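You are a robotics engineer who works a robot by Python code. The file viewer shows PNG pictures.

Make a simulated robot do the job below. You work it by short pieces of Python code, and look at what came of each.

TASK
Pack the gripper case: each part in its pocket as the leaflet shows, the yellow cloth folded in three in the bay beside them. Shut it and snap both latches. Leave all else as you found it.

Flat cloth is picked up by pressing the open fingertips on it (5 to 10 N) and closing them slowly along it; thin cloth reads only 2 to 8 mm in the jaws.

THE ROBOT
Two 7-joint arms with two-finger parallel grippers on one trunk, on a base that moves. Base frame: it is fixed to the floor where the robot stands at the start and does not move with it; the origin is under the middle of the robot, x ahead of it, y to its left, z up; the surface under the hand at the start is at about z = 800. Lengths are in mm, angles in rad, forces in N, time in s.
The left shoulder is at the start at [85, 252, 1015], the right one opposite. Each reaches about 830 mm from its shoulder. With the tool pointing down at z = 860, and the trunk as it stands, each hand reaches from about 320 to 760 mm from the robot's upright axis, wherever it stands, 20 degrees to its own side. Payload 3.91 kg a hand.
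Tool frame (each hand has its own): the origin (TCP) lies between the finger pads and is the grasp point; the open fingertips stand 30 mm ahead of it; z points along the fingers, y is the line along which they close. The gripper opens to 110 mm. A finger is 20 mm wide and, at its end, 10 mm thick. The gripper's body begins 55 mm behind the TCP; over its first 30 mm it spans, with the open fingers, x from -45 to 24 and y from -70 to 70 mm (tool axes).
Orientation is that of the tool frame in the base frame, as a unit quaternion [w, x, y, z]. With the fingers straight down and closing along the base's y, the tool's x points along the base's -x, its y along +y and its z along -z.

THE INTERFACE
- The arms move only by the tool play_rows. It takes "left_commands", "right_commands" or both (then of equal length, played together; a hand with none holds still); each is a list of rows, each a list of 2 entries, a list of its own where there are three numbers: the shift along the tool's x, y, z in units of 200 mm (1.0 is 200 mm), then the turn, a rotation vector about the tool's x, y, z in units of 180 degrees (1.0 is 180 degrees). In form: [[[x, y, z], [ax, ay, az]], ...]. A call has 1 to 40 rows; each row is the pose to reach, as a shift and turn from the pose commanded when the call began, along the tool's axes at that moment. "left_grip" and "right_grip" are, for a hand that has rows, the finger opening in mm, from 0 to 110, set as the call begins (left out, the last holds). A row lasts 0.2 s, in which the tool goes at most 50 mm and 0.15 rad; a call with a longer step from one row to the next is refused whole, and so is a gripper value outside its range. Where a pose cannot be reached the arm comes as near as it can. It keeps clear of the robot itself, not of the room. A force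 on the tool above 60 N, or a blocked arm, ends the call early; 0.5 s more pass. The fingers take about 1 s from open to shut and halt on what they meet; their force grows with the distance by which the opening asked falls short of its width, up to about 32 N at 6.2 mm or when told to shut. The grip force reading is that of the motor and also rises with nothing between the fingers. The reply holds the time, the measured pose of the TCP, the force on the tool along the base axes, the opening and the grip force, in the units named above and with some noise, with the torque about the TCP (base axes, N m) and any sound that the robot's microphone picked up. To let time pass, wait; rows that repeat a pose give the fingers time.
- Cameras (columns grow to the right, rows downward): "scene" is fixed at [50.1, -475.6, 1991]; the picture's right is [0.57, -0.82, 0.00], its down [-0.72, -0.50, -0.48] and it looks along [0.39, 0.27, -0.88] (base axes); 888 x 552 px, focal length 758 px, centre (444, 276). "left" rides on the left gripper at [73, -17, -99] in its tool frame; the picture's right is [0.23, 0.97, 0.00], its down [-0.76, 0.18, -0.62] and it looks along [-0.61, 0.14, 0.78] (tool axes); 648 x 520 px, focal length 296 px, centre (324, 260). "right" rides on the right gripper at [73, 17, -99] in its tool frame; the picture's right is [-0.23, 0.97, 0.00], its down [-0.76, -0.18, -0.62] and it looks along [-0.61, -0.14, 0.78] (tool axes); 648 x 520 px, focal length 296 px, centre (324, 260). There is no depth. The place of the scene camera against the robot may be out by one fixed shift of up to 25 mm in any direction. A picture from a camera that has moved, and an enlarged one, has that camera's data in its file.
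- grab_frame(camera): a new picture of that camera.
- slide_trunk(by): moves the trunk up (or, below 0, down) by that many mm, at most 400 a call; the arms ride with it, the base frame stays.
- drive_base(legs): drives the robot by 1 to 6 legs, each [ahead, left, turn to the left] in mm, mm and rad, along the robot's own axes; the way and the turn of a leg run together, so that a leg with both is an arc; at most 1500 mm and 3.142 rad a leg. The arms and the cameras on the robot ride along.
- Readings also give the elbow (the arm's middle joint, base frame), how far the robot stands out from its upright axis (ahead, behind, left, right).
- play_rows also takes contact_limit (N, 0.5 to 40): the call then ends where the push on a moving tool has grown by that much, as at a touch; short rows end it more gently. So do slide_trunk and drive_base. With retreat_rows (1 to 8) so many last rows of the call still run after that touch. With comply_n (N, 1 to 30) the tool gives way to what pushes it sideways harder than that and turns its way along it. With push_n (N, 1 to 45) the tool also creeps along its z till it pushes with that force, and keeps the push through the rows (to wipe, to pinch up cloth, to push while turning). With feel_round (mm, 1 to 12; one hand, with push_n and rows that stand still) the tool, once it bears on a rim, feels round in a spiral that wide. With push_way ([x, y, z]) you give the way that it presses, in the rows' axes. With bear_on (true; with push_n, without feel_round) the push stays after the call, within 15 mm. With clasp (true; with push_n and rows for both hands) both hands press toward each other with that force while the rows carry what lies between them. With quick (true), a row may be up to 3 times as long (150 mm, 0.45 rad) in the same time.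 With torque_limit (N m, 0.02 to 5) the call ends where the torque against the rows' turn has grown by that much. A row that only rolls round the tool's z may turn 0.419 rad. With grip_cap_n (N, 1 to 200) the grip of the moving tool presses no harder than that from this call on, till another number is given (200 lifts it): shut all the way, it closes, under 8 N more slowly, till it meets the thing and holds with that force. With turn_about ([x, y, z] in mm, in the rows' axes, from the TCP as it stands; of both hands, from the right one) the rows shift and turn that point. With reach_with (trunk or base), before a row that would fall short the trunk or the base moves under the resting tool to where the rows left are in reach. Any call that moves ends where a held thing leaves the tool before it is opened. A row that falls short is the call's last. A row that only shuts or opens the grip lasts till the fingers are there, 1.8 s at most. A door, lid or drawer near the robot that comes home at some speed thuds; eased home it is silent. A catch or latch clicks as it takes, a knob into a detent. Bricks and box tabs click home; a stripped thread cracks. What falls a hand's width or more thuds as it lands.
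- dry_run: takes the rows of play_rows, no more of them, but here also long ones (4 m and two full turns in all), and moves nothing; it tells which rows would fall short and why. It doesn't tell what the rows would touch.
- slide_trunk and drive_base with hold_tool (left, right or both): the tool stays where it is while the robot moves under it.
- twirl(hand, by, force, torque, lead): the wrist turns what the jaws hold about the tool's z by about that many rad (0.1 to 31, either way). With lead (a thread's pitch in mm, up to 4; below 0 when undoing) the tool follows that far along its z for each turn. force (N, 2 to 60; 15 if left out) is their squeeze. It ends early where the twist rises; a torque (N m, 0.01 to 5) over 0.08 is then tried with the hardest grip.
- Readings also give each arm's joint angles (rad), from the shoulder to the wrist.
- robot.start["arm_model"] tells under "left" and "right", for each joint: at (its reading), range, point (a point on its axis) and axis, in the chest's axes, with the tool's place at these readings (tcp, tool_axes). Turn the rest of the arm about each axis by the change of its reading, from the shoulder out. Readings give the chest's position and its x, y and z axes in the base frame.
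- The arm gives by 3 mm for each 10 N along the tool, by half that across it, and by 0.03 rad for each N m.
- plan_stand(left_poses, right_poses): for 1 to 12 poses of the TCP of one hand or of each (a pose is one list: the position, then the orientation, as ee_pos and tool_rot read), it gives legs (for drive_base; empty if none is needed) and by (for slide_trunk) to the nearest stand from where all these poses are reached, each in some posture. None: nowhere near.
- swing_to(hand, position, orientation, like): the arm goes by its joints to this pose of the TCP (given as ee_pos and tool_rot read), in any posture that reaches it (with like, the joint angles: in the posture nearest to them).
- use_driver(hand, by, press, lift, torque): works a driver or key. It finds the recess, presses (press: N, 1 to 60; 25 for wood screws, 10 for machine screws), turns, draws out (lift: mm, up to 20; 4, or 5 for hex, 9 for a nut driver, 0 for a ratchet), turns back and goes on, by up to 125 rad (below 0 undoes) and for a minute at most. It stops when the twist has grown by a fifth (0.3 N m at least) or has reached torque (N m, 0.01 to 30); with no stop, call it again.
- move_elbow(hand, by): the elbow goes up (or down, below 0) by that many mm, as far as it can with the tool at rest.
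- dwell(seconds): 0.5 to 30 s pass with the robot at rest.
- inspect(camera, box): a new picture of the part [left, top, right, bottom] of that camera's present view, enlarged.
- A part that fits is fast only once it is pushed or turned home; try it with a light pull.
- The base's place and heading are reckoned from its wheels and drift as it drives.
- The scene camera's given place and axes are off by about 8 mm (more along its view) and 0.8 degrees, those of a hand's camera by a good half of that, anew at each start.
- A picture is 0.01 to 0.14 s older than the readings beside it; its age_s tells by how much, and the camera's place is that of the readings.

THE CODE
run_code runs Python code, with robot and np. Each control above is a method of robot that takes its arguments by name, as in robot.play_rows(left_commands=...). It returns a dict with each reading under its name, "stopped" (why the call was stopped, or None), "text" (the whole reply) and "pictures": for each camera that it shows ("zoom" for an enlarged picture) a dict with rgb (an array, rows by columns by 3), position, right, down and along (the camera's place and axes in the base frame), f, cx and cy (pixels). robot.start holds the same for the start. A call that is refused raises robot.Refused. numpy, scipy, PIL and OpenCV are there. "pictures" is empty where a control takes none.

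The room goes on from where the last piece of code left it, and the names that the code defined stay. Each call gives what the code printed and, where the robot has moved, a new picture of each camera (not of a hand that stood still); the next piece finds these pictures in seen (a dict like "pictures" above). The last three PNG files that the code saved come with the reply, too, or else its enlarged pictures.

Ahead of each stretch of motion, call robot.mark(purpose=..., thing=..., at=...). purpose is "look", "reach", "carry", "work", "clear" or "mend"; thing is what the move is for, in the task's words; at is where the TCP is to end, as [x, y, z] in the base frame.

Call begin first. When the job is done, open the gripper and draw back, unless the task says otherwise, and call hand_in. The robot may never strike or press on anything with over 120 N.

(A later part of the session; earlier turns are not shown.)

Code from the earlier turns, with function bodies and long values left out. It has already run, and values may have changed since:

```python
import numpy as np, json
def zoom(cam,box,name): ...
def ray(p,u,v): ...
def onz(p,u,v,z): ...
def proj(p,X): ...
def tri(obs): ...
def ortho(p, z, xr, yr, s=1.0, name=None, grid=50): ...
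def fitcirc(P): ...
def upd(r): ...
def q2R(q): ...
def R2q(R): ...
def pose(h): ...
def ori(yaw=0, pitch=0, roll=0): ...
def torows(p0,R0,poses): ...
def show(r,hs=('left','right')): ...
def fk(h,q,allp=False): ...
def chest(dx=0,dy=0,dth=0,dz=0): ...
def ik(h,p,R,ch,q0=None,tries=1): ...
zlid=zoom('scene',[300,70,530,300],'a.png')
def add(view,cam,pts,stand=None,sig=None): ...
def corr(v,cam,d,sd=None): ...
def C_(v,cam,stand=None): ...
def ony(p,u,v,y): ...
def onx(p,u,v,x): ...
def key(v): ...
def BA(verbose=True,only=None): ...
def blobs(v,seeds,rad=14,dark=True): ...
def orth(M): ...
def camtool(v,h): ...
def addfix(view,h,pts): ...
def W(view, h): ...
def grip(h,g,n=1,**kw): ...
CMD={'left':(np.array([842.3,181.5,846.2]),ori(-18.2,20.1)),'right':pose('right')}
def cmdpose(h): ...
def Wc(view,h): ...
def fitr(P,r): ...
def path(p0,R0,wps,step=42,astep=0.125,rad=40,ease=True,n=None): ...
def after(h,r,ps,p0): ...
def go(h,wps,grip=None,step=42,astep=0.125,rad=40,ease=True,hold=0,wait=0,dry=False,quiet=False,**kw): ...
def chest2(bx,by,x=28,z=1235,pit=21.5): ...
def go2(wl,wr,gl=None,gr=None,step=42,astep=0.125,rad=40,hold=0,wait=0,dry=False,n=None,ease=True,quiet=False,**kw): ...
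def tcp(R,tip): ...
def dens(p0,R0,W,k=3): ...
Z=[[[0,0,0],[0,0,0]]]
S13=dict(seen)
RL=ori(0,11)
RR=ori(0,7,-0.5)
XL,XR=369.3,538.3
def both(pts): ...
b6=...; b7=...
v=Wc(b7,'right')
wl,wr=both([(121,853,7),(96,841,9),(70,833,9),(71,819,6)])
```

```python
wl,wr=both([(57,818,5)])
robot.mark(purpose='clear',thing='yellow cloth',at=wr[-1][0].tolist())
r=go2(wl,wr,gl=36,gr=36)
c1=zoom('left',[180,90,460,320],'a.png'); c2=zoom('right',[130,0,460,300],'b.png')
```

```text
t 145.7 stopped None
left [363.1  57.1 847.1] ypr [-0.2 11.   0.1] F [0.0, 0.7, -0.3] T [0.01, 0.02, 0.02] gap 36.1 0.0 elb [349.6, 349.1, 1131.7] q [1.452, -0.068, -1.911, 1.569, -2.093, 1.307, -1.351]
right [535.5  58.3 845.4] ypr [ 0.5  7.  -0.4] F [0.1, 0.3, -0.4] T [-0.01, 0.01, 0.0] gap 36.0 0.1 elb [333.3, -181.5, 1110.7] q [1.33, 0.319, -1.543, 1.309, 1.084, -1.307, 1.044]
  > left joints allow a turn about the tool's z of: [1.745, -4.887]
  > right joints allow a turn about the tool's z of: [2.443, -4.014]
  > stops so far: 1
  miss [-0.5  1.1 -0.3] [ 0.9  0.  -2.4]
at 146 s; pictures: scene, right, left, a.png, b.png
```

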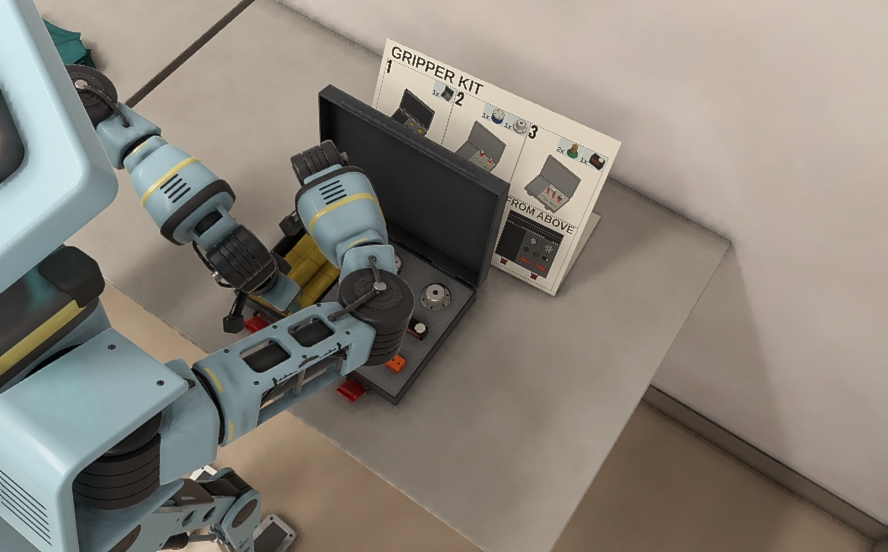

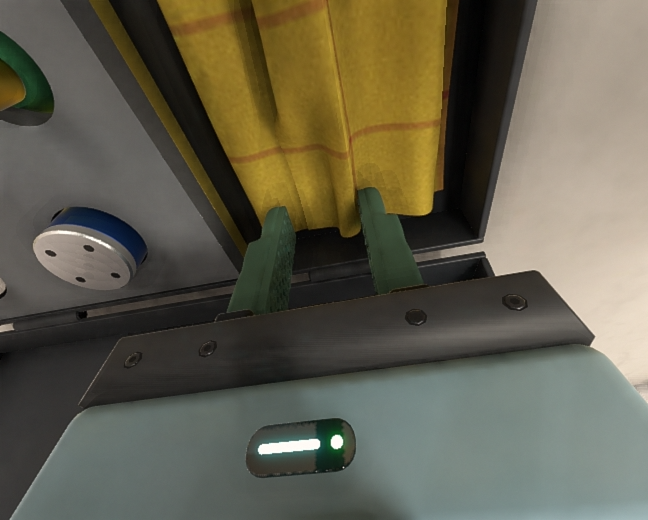

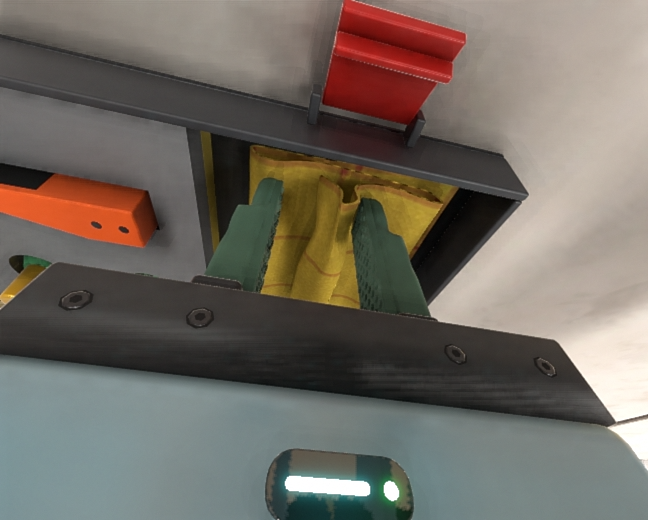

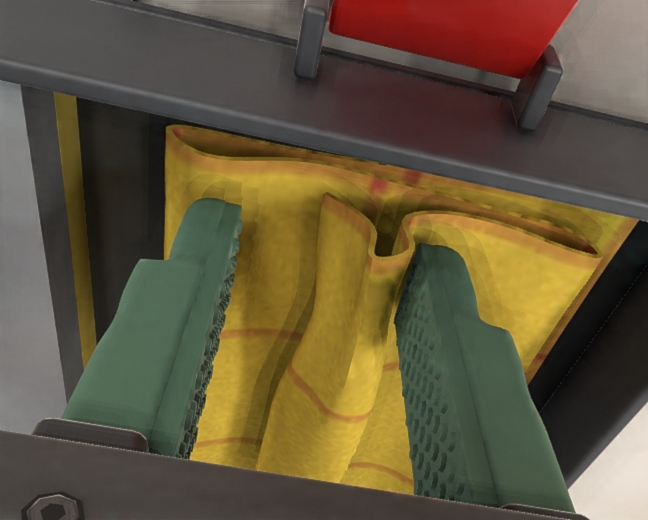

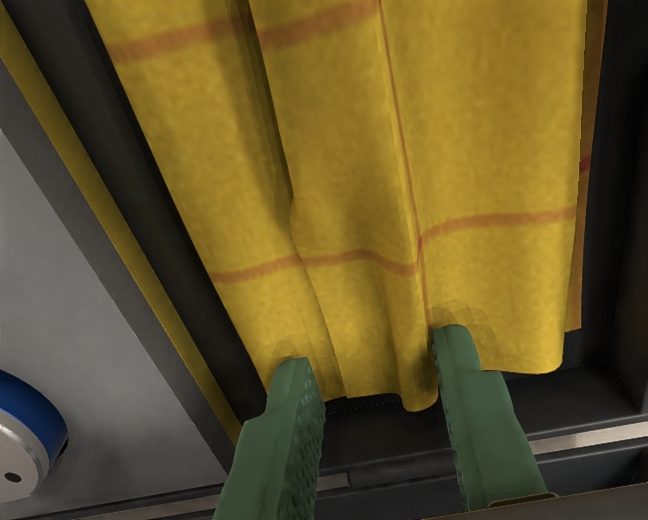

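```python
v=Wc(c1,'left'); print(camtool(c1,'left')[0])
print('L hem',[np.round(onz(v,u,w,814),1) for u,w in [(324,193),(316,280),(289,365),(258,470)]],'apex',np.round(onx(v,390,257,352),1),'legs',np.round(onx(v,374,228,352),1),np.round(onx(v,406,222,352),1),'corner',np.round(onx(v,324,193,352),1),'top',np.round(onx(v,450,213,352),1),'crease2',np.round(onx(v,600,257,352),1),'crease1',np.round(onx(v,166,130,352),1),'layer2',np.round(onx(v,380,180,352),1))
v=Wc(c2,'right'); print(camtool(c2,'right')[0])
print('R hem',[np.round(onz(v,u,w,813),1) for u,w in [(346,397),(322,320),(300,257),(290,200),(250,10)]],'apex',np.round(onx(v,420,411,551),1),'crease2',np.round(onz(v,562,365,813),1),np.round(onz(v,578,210,813),1))
```

```text
[364.30732969  56.84454779 848.4733583 ]
L hem [array([355.7,  53.7, 814. ]), array([378.3,  56.6, 814. ]), array([408.2,  55.4, 814. ]), array([459.6,  54. , 814. ])] apex [352.   65.9 835. ] legs [352.   63.  827.4] [352.   69.3 823.4] corner [352.   53.2 819.6] top [352.   78.6 817.3] crease2 [352.  110.  821.6] crease1 [352.   21.4 809.7] layer2 [352.   64.3 811. ]
[536.15369402  58.45637913 846.66166427]
R hem [array([550.3,  46.1, 813. ]), array([521.2,  46.7, 813. ]), array([502.1,  46.5, 813. ]), array([488.1,  48.6, 813. ]), array([453.4,  52.7, 813. ])] apex [551.   69.3 825.5] crease2 [554.  114.9 813. ] [506.4 117.  813. ]
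at 146 s; pictures: none, as the robot has not moved
```

```python
robot.mark(purpose='work',thing='yellow cloth, spreading the top layer flat',at=[535,77,842])
wl=[(tcp(RL,[XL,59,827]),RL,6),(tcp(RL,[XL,78.5,828]),RL,9),(tcp(RL,[XL,78.5,816]),RL,6)]
wr=[(tcp(RR,[XR,60,826]),RR,6),(tcp(RR,[XR,77,827]),RR,9),(tcp(RR,[XR,77,816]),RR,6)]
r=go2(wl,wr,rad=4)
r=upd(robot.play_rows(left_commands=Z*6,right_commands=Z*6,push_n=4)); show(r)
c3=zoom('left',[180,90,460,320],'a.png'); c4=zoom('right',[130,0,460,300],'b.png')
```

```text
t 147.6 stopped None
left [363.5  78.5 843.9] ypr [-0.2 11.   0.1] F [0.2, -0.2, 0.4] T [0.0, 0.02, -0.02] gap 36.1 0.0 elb [351.6, 368.3, 1135.8] q [1.461, -0.007, -1.925, 1.634, -2.11, 1.299, -1.337]
right [535.9  77.6 845. ] ypr [ 0.5  7.  -0.5] F [0.5, -0.1, 0.3] T [0.01, -0.01, -0.04] gap 36.0 0.1 elb [337.0, -164.7, 1104.5] q [1.325, 0.267, -1.538, 1.267, 1.073, -1.312, 1.054]
  > left joints allow a turn about the tool's z of: [1.745, -4.887]
  > right joints allow a turn about the tool's z of: [2.443, -4.189]
  > stops so far: 1
  miss [-0.1  0.  -1.5] [ 1.3  0.3 -0.8]
t 149.0 stopped None
left [364.4  79.8 837.3] ypr [-0.1 11.   0. ] F [0.0, 0.5, 3.7] T [0.0, -0.03, 0.02] gap 36.1 0.1 elb [348.8, 366.4, 1133.3] q [1.449, -0.009, -1.932, 1.618, -2.119, 1.285, -1.344]
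right [535.2  76.2 837.5] ypr [ 0.5  7.  -0.4] F [-0.2, -1.0, 4.0] T [0.02, 0.01, 0.0] gap 36.0 0.0 elb [336.7, -161.5, 1104.4] q [1.312, 0.258, -1.539, 1.243, 1.068, -1.299, 1.042]
  > left joints allow a turn about the tool's z of: [1.745, -4.887]
  > right joints allow a turn about the tool's z of: [2.443, -4.014]
  > stops so far: 1
at 149 s; pictures: scene, right, left, a.png, b.png
```

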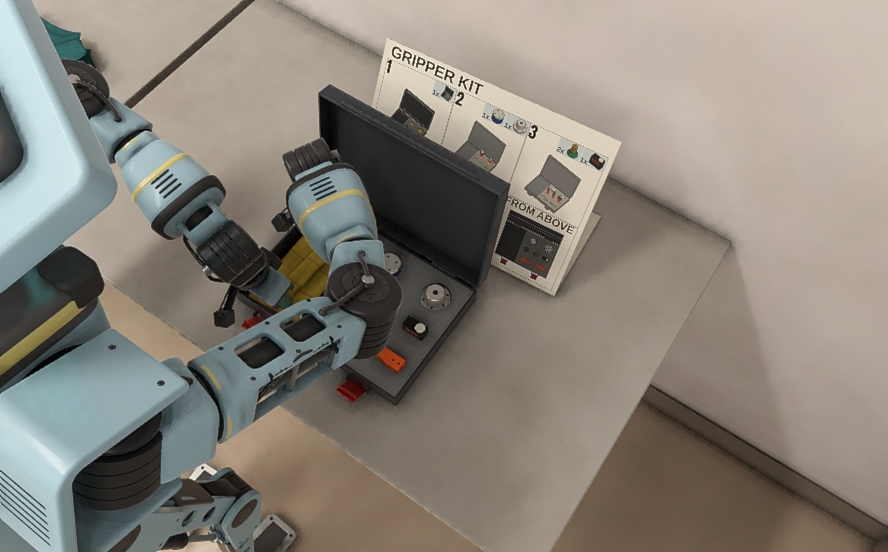

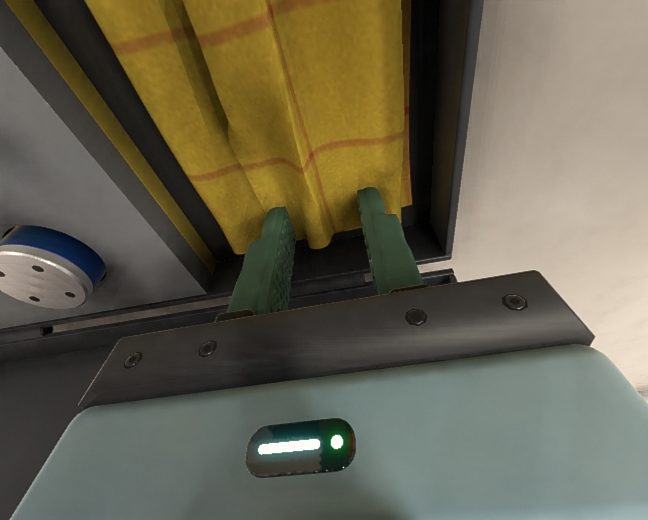

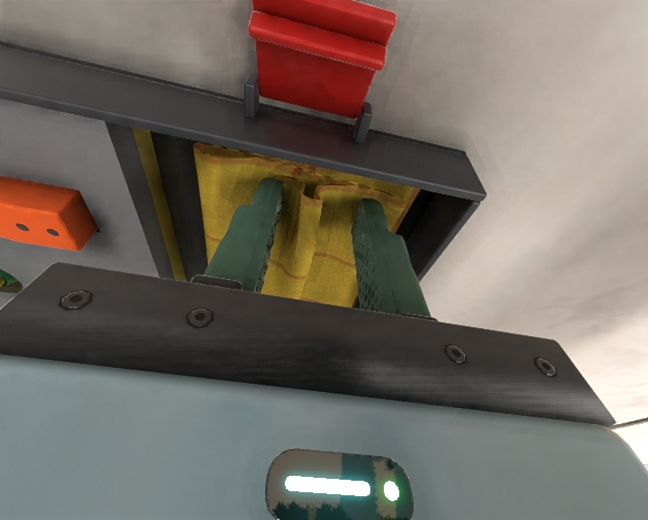

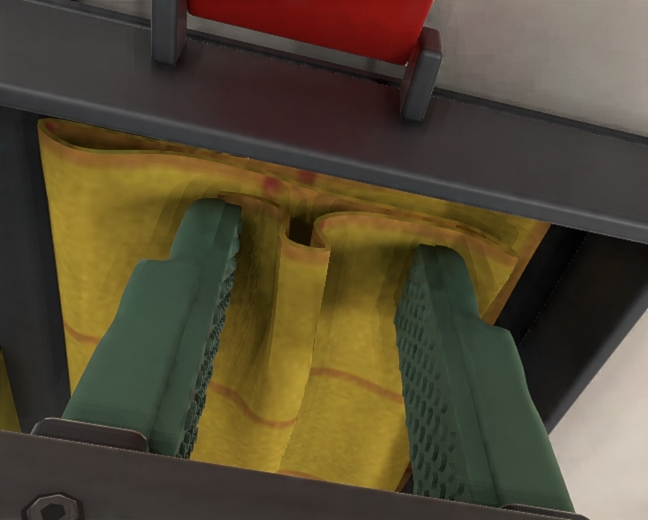

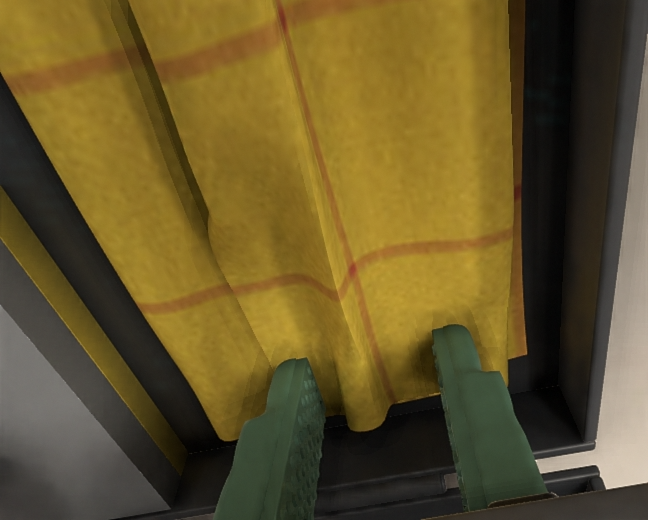

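```python
def spread(gl,gr,dl,dr):
    r=upd(robot.play_rows(left_commands=[[[0,-dl/200,0],[0,0,0]]],right_commands=[[[0,-dr/200,0],[0,0,0]]],left_grip=gl,right_grip=gr))
    print(r['time_s'],r['stopped'],r['left_ee_pos'],r['left_finger_gap'],r['left_wrist_force'],r['right_ee_pos'],r['right_finger_gap'],r['right_wrist_force']); return r
spread(47,45,5.5,4.5); spread(58,54,5.5,4.5)
c5=zoom('left',[150,90,460,320],'a.png'); c6=zoom('right',[130,0,460,300],'b.png')
```

```text
149.8 None [365.0, 75.5, 838.7] 46.8 [0.8, 0.4, 5.5] [535.9, 74.1, 838.5] 44.8 [-0.6, -0.5, 4.3]
150.5 None [365.5, 70.2, 838.9] 58.0 [-0.1, 0.2, 4.3] [536.0, 68.7, 836.8] 53.8 [0.2, -0.5, 2.4]
at 151 s; pictures: scene, right, left, a.png, b.png
```

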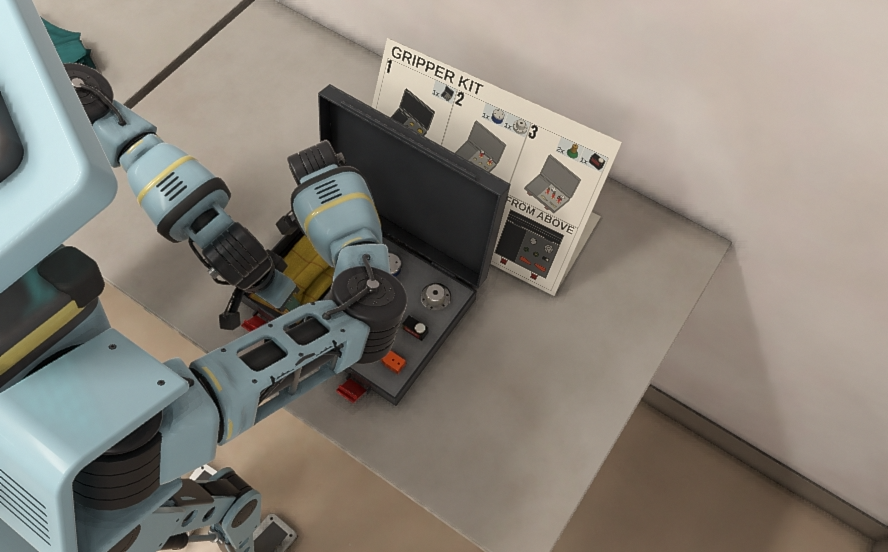

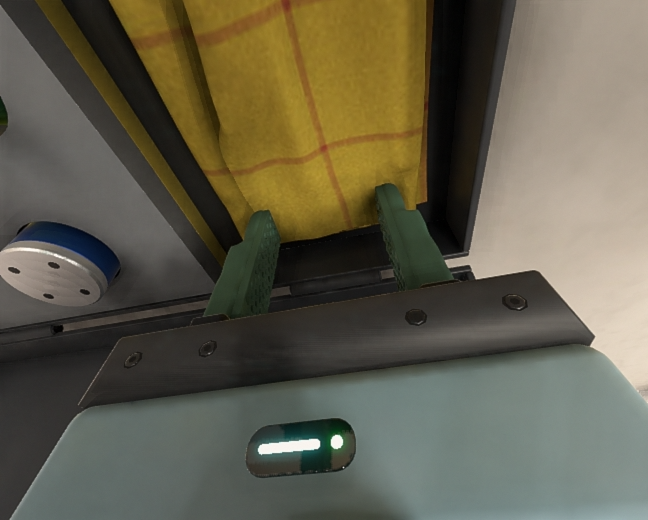

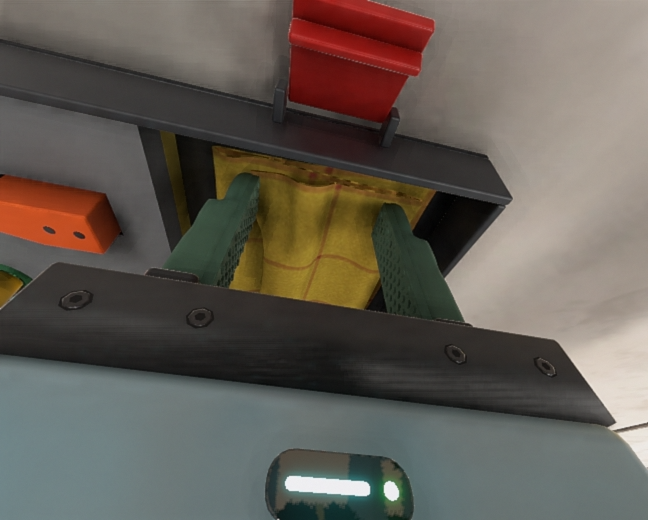

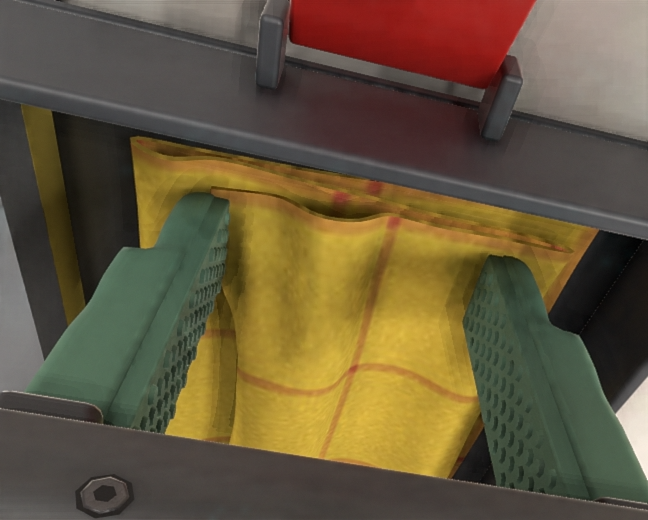

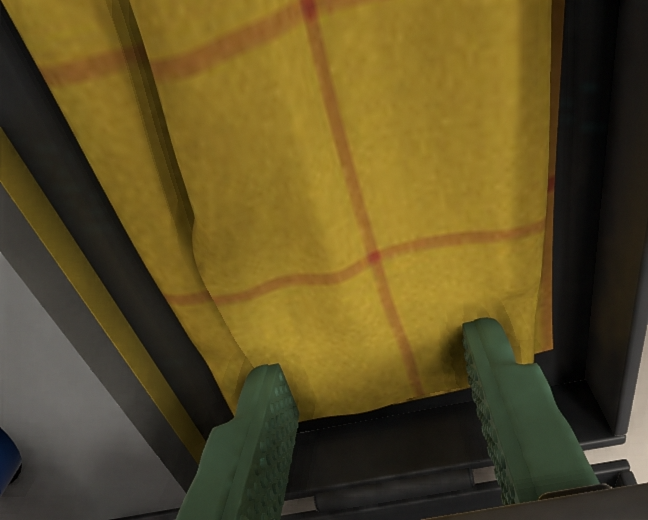

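```python
spread(66,59,4.5,3)
CMD['left']=(pose('left')[0]+[0,0,-1],RL); CMD['right']=(pose('right')[0]+[0,0,-1],RR)
c7=zoom('left',[150,90,460,320],'a.png'); c8=zoom('right',[130,0,460,300],'b.png')
```

```text
151.3 None [365.2, 65.0, 838.1] 66.0 [-0.1, 0.6, 4.8] [536.7, 65.4, 837.8] 57.9 [-0.6, 0.8, 4.8]
at 151 s; pictures: scene, right, left, a.png, b.png
```

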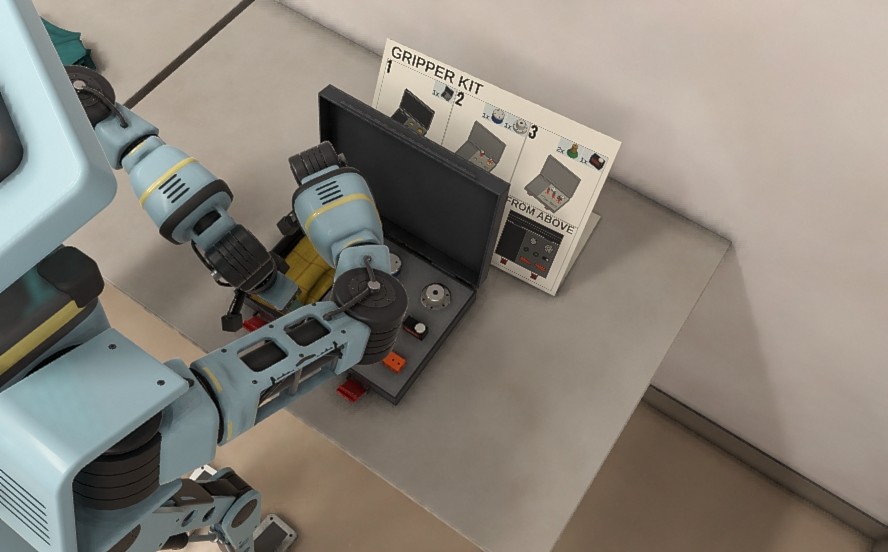

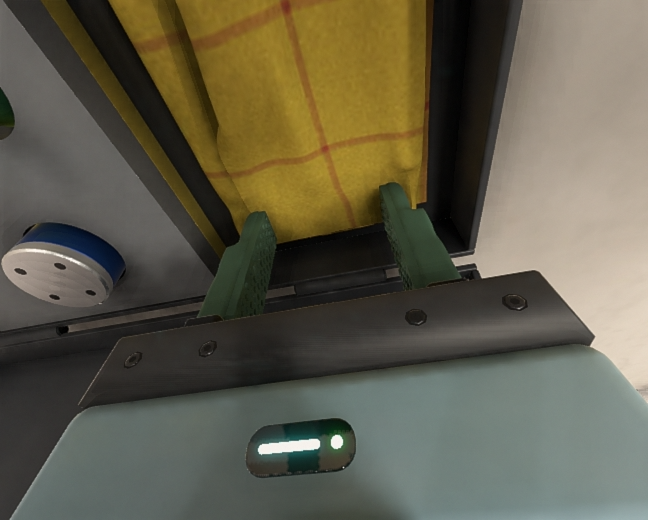

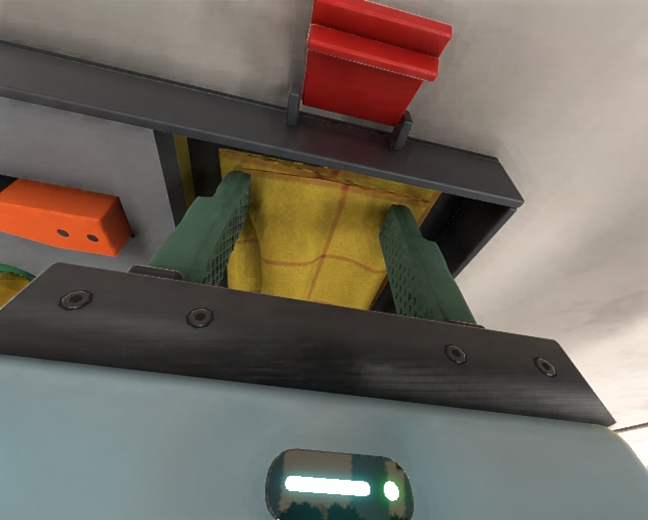

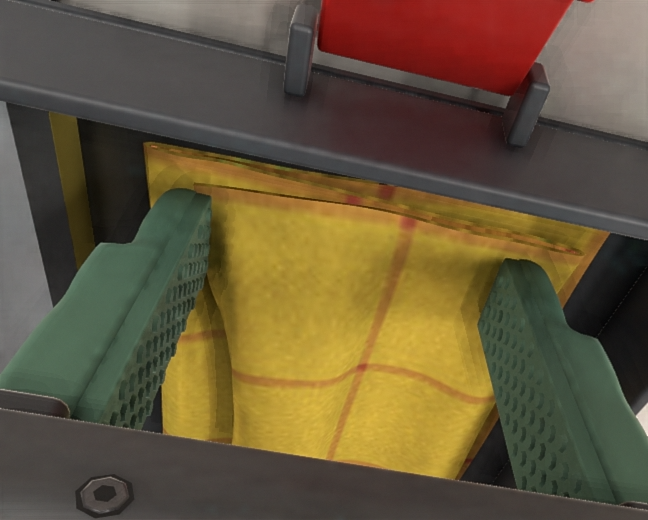

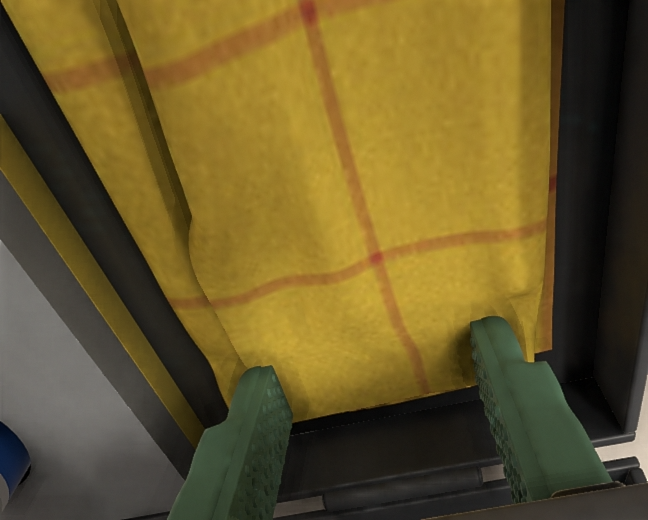

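```python
S14=dict(seen)
d1=zoom('left',[270,0,470,160],'c.png')
pl=CMD['left'][0]; pr=CMD['right'][0]
wl=[(pl+[0,0,45],RL,15),([400,150,990],ori(0,8,-8))]
wr=[(pr+[-6,0,45],RR,15),([470,-110,1000],ori(0,7,10))]
if go2(wl,wr,dry=True):
    robot.mark(purpose='clear',thing='yellow cloth',at=[470,-110,1000])
    r=go2(wl,wr,rad=25)
    d2=zoom('left',[90,0,350,240],'a.png'); d3=zoom('scene',[225,190,400,350],'b.png')
```

```text
11 rows: every row is in reach
t 154.0 stopped None
left [398.3 149.6 990.7] ypr [-0.1  7.9 -8.2] F [0.9, -0.4, 1.1] T [-0.01, 0.03, -0.02] gap 66.0 0.1 elb [358.8, 483.0, 1216.4] q [1.679, 0.344, -1.696, 1.955, -1.854, 1.321, -1.503]
right [ 471.1 -109.4  997.2] ypr [0.1 7.  9.9] F [-0.2, -0.2, -0.3] T [0.0, -0.01, 0.01] gap 58.8 0.1 elb [236.5, -366.6, 1182.6] q [1.422, 0.99, -1.33, 1.918, 1.393, -1.379, 0.894]
  > left joints allow a turn about the tool's z of: [1.571, -4.887]
  > right joints allow a turn about the tool's z of: [2.094, -3.84]
  > stops so far: 1
  miss [-1.7 -0.4  0.7] [ 1.1  0.6 -2.8]
at 154 s; pictures: scene, right, left, c.png, a.png, b.png
```

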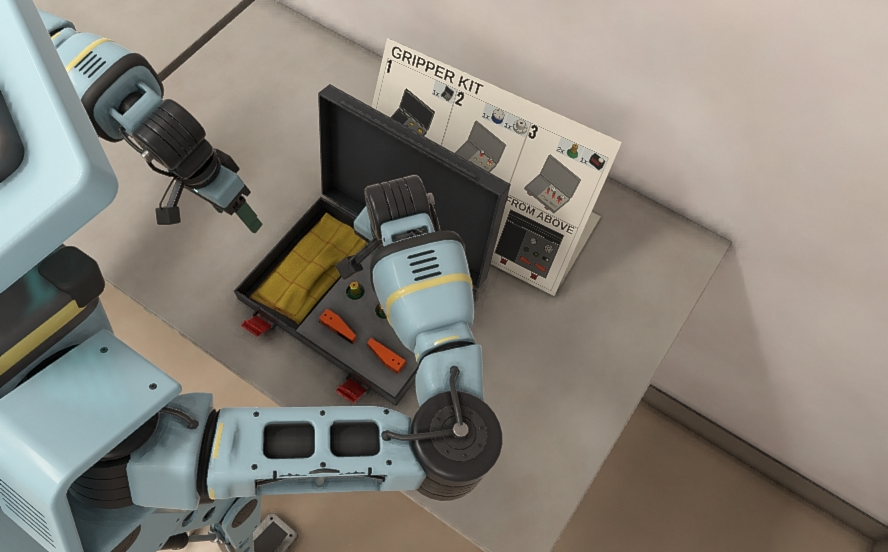

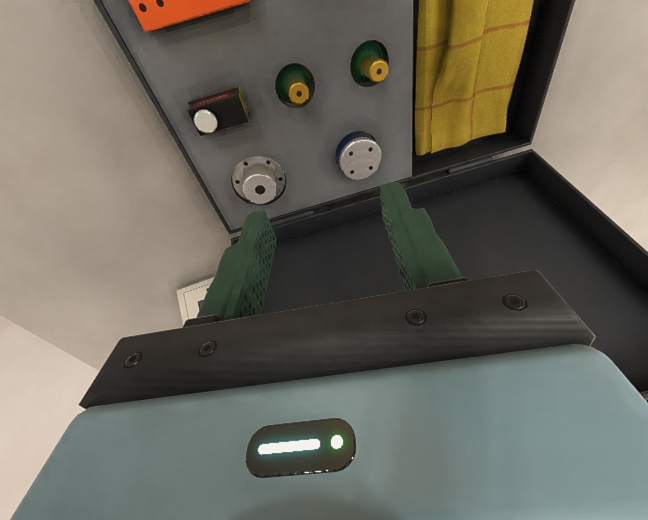

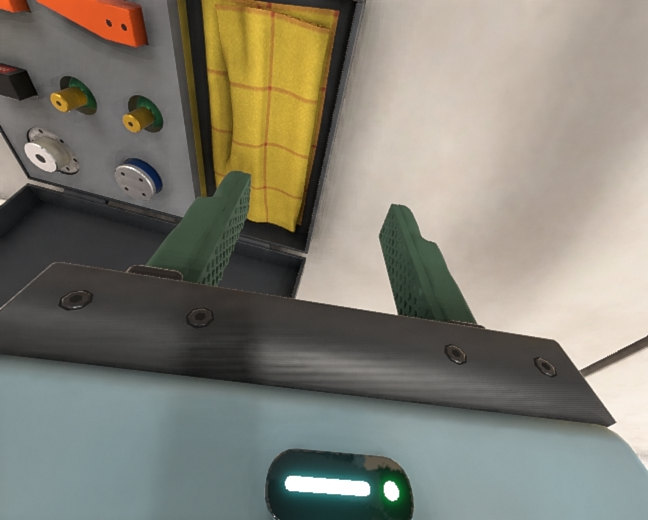

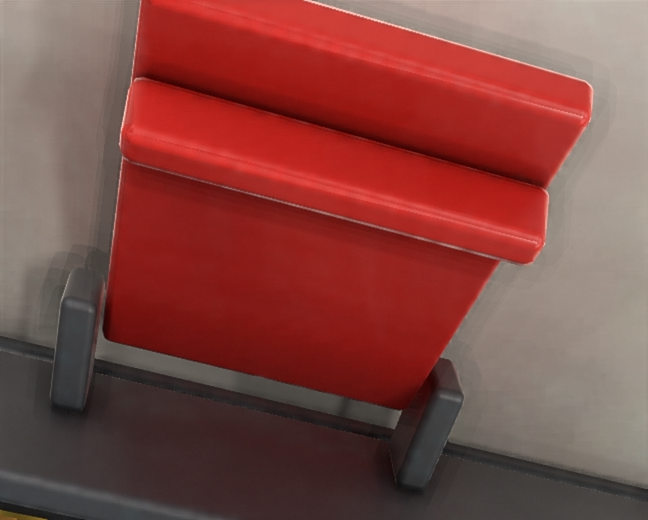

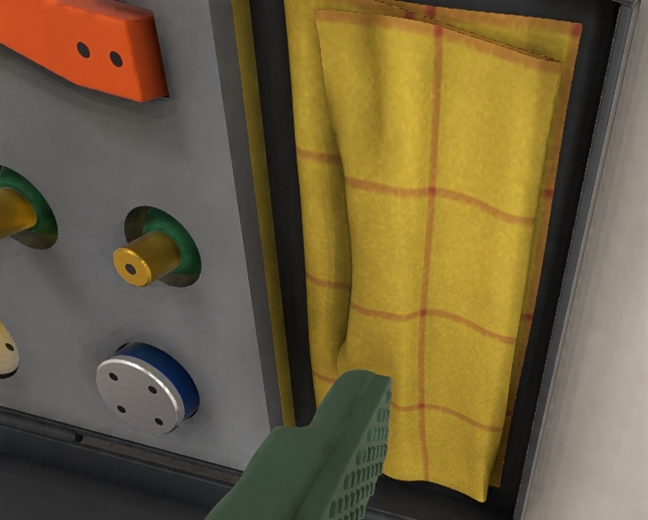

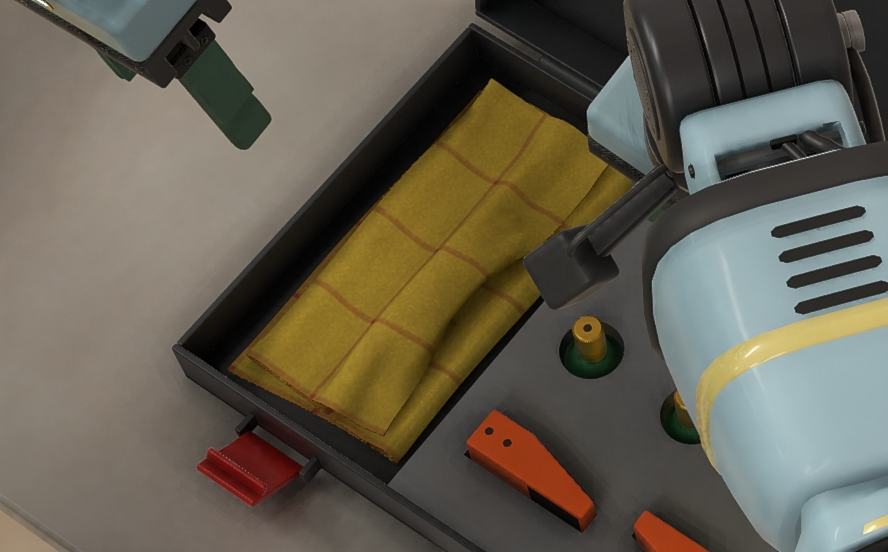

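```python
S15=dict(seen)
d4=zoom('right',[390,0,560,170],'b.png')
ortho(Wc(d2,'left'),814,(330,570),(-10,150),3.0,'a.png',10*5)
ortho(C_(d3,'scene'),814,(330,570),(-10,150),3.0,'c.png',50)
```

```text
at 154 s; pictures: b.png, a.png, c.png
```

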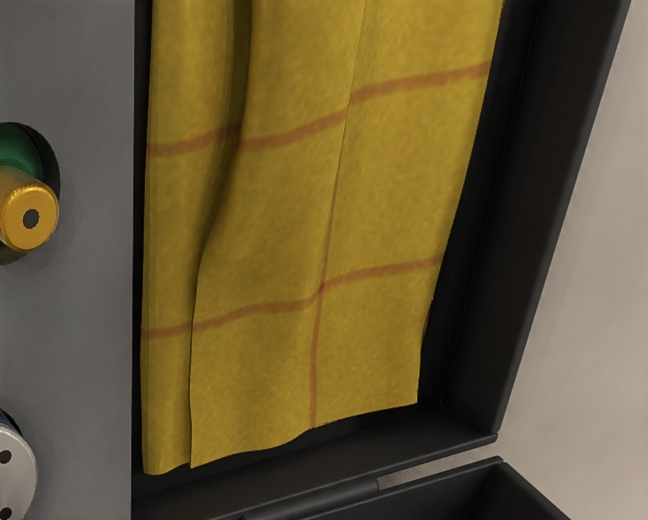

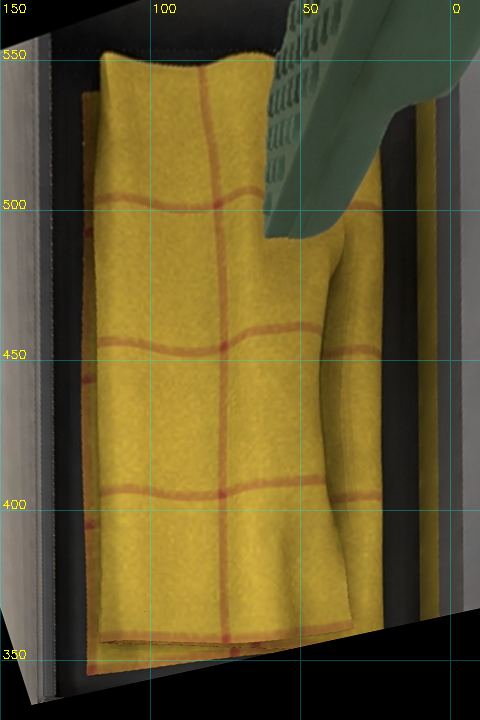

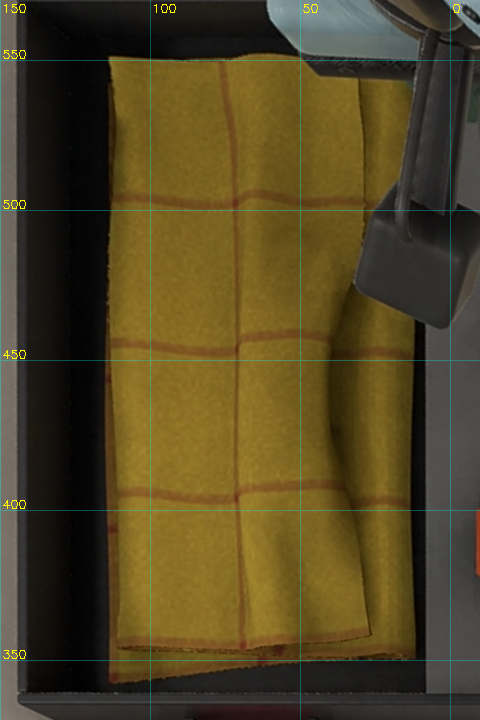

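```python
e1=zoom('right',[190,190,330,290],'a.png')
e2=zoom('scene',[305,75,385,135],'b.png')
e3=zoom('left',[240,200,360,310],'c.png')
vr=Wc(S13['right'],'right'); print('S13 base BR',onz(vr,105,171,831),'BL',onz(vr,338.5,115,831),'lid TR',ony(vr,6,329,-199),ony(vr,35,340,-199))
sc=C_(zlid,'scene'); print('scene lid TL',ony(sc,212,55,134.5),ony(sc,239,34,134.5),'TR',ony(sc,648,303,-200),ony(sc,672,274,-200),'BR',ony(sc,594,519,-200),ony(sc,616,497,-200),'BL',ony(sc,220,297,134.5))
```

```text
S13 base BR [ 564.61714247 -197.19799152  831.        ] BL [565.54432961 135.84227666 831.        ] lid TR [ 612.33798128 -199.         1061.81015385] [ 639.30799612 -199.         1056.49183182]
scene lid TL [ 609.72174087  134.5        1063.60410266] [ 636.91584855  134.5        1058.98047093] TR [ 615.6968405  -200.         1049.28311681] [ 643.57615167 -200.         1047.43148583] BR [ 572.73947519 -200.          832.63676774] [ 602.58730398 -200.          819.9432038 ] BL [568.66866216 134.5        836.60111264]
at 154 s; pictures: a.png, b.png, c.png
```

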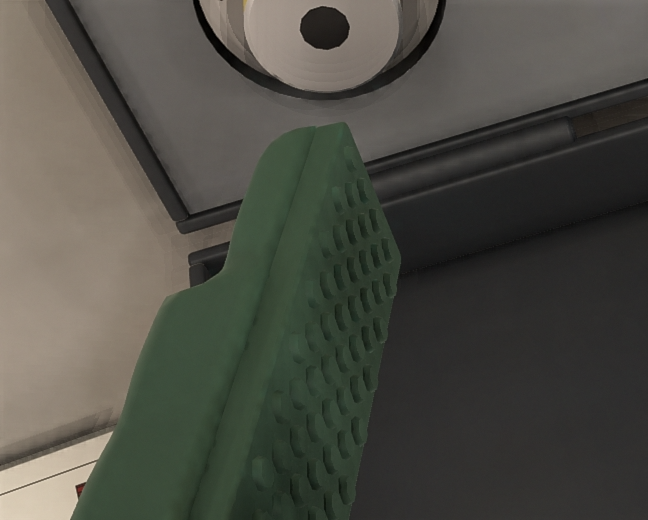

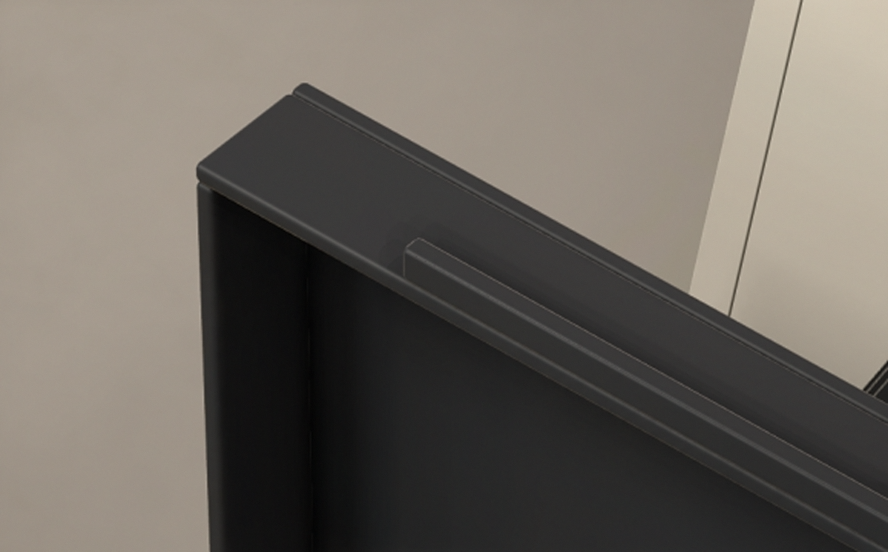

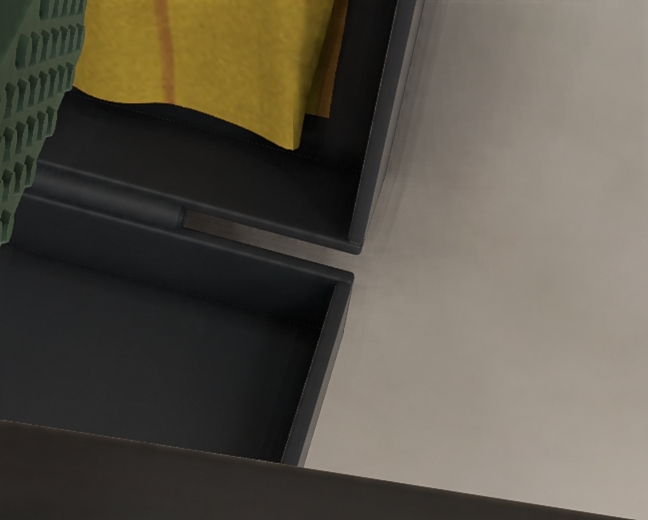

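```python
HX,HZ=569.0,831.5
def lidpt(th,u=214,w=15):
    t=np.radians(th); return HX-u*np.cos(t)+w*np.sin(t), HZ+u*np.sin(t)+w*np.cos(t)
RLl=ori(0,10,-28); RRl=ori(0,10,28)
def lidtcp(th,gapL=0,gapR=0):
    x,z=lidpt(th)
    return np.array([x,137.5+gapL,z])-RLl.apply([0,-9.4,27.3]), np.array([x,-197.5-gapR,z])-RRl.apply([0,9.4,27.3])
a,b=lidtcp(100,6,6); print(a,b)
wl=[([530,185,1070],ori(0,10,-22)),(a+[-10,12,4],RLl),(a,RLl,10)]
wr=[([500,-235,1060],ori(0,9,20)),(b+[-10,-12,4],RRl),(b,RRl,10)]
arc=[lidtcp(t) for t in np.linspace(100,0,11)]
ok=go2(wl+[(p[0],RLl) for p in arc],wr+[(p[1],RRl) for p in arc],dry=True)
if ok:
    robot.mark(purpose='reach',thing='lid of the gripper case',at=b.tolist())
    r=go2(wl,wr,gl=0,gr=0,grip_cap_n=25)
    e4=zoom('scene',[270,40,400,160],'a.png')
```

```text
[ 617.51344424  164.61628104 1059.03641591] [ 617.51344424 -224.61628104 1059.03641591]
19 rows: every row is in reach
t 156.3 stopped None
left [ 618.9  165.6 1057.8] ypr [ -0.1  10.  -28.1] F [0.2, 0.0, -0.2] T [0.01, 0.01, -0.02] gap 0.0 24.7 elb [362.6, 464.5, 1211.1] q [1.649, 0.286, -1.428, 1.145, -1.499, 1.152, -2.382]
right [ 617.8 -225.7 1058.3] ypr [ 0.4  9.9 28.2] F [0.7, 0.2, -0.8] T [-0.01, -0.01, 0.02] gap 0.0 23.4 elb [282.0, -328.9, 1197.8] q [1.529, 0.819, -1.162, 1.004, 1.777, -1.447, 0.086]
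  > left joints allow a turn about the tool's z of: [0.524, -5.411]
  > right joints allow a turn about the tool's z of: [2.967, -2.967]
  > stops so far: 1
  miss [ 1.4  1.  -1.2] [ 0.3 -1.1 -0.7]
at 156 s; pictures: scene, right, left, a.png
```

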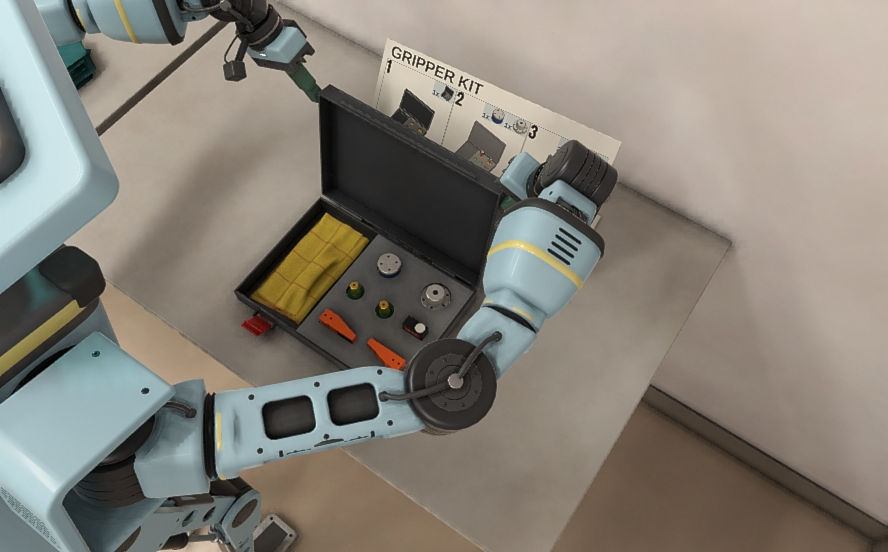

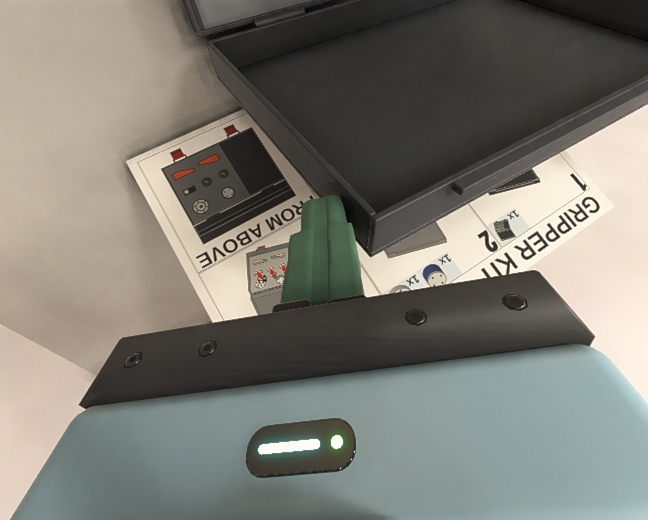

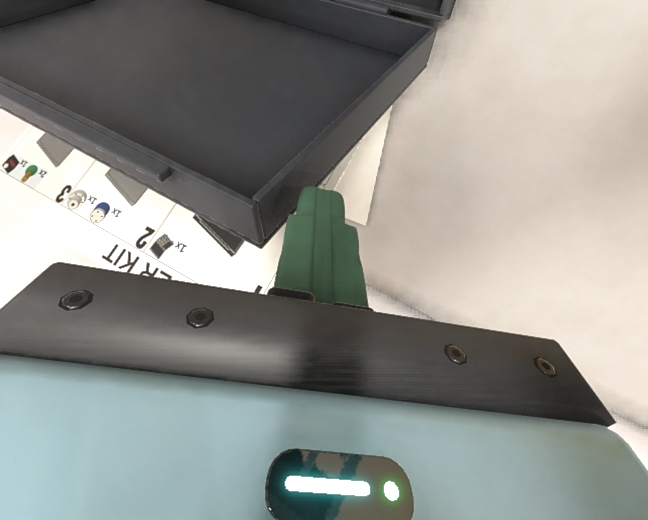

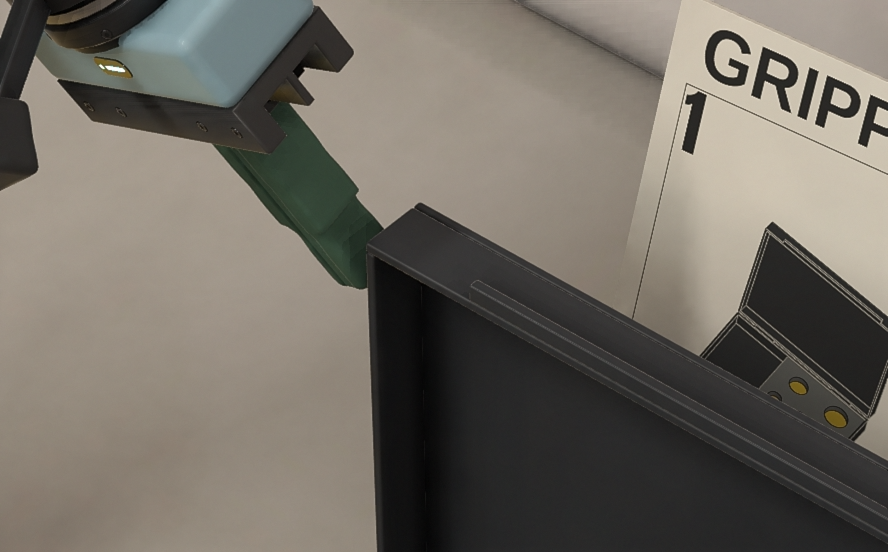

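```python
S16=dict(seen)
vl=Wc(S16['left'],'left'); vr=Wc(S16['right'],'right')
for dy in (-2,0,2): print(dy,'L',np.round(ony(vl,258,202,137.5+dy),1),np.round(ony(vl,263,247,137.5+dy),1),'R',np.round(ony(vr,372,218,-197.5-dy),1),np.round(ony(vr,371,256,-197.5-dy),1))
print('L lid lower corner',onz(vl,437,28,835),'R',onz(vr,208,42,835))
v=C_(e4,'scene'); print(tri([(vl,258,202),(v,367,248)]),tri([(vl,263,247),(v,419,204)]))
e5=zoom('scene',[225,190,480,385],'a.png')
```

```text
-2 L [ 611.4  135.5 1058.8] [ 639.9  135.5 1056.1] R [ 620.6 -195.5 1053.4] [ 649.2 -195.5 1051.6]
0 L [ 609.   137.5 1061.2] [ 636.6  137.5 1058.6] R [ 617.7 -197.5 1056.1] [ 645.4 -197.5 1054.5]
2 L [ 606.6  139.5 1063.7] [ 633.3  139.5 1061.2] R [ 614.8 -199.5 1058.9] [ 641.7 -199.5 1057.3]
L lid lower corner [570.73279776 137.67856331 835.        ] R [ 570.89606104 -199.7571809   835.        ]
(array([ 610.58719955,  136.13702719, 1059.51897206]), [array([ 0. , -0.2]), array([ 0.1, -0.2])]) (array([ 638.41407434,  136.11503137, 1056.74474815]), [array([ 0.1, -0.9]), array([ 0.1, -1.2])])
at 156 s; pictures: a.png
```

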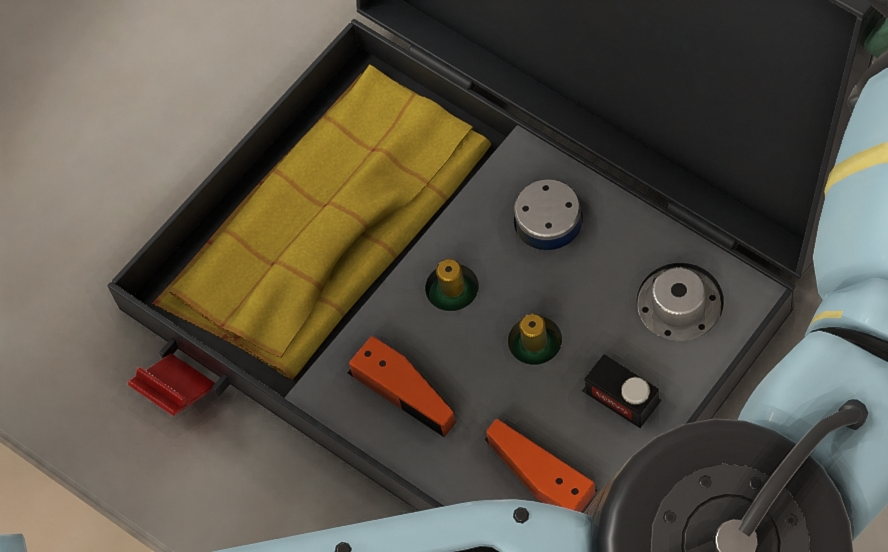

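```python
def rel2(dl,dr,**kw):
    # rows of base-frame shifts from the present command, orientation kept
    L=[[[float(a) for a in CMD['left'][1].inv().apply(d)/200],[0,0,0]] for d in dl]
    R=[[[float(a) for a in CMD['right'][1].inv().apply(d)/200],[0,0,0]] for d in dr]
    r=upd(robot.play_rows(left_commands=L,right_commands=R,**kw)); show(r); return r
robot.mark(purpose='reach',thing='lid of the gripper case',at=[617.5,-220,1059])
d=[[0,-2,0]]*7
r=rel2(d,d,clasp=True,push_n=7)
```

```text
t 157.9 stopped None
left [ 616.6  158.1 1057.9] ypr [  0.1   9.9 -27.8] F [-0.5, 7.6, 1.6] T [0.15, 0.05, 0.01] gap 0.0 25.0 elb [364.9, 456.2, 1211.5] q [1.653, 0.267, -1.433, 1.133, -1.504, 1.154, -2.372]
right [ 618.2 -225.6 1058. ] ypr [-0.  10.  27.9] F [-1.1, -7.8, 1.4] T [-0.11, -0.01, 0.03] gap 0.0 23.6 elb [282.0, -328.9, 1197.8] q [1.529, 0.819, -1.164, 1.011, 1.768, -1.443, 0.096]
  > left joints allow a turn about the tool's z of: [0.524, -5.411]
  > right joints allow a turn about the tool's z of: [2.967, -2.967]
  > stops so far: 1
at 158 s; pictures: scene, left
```

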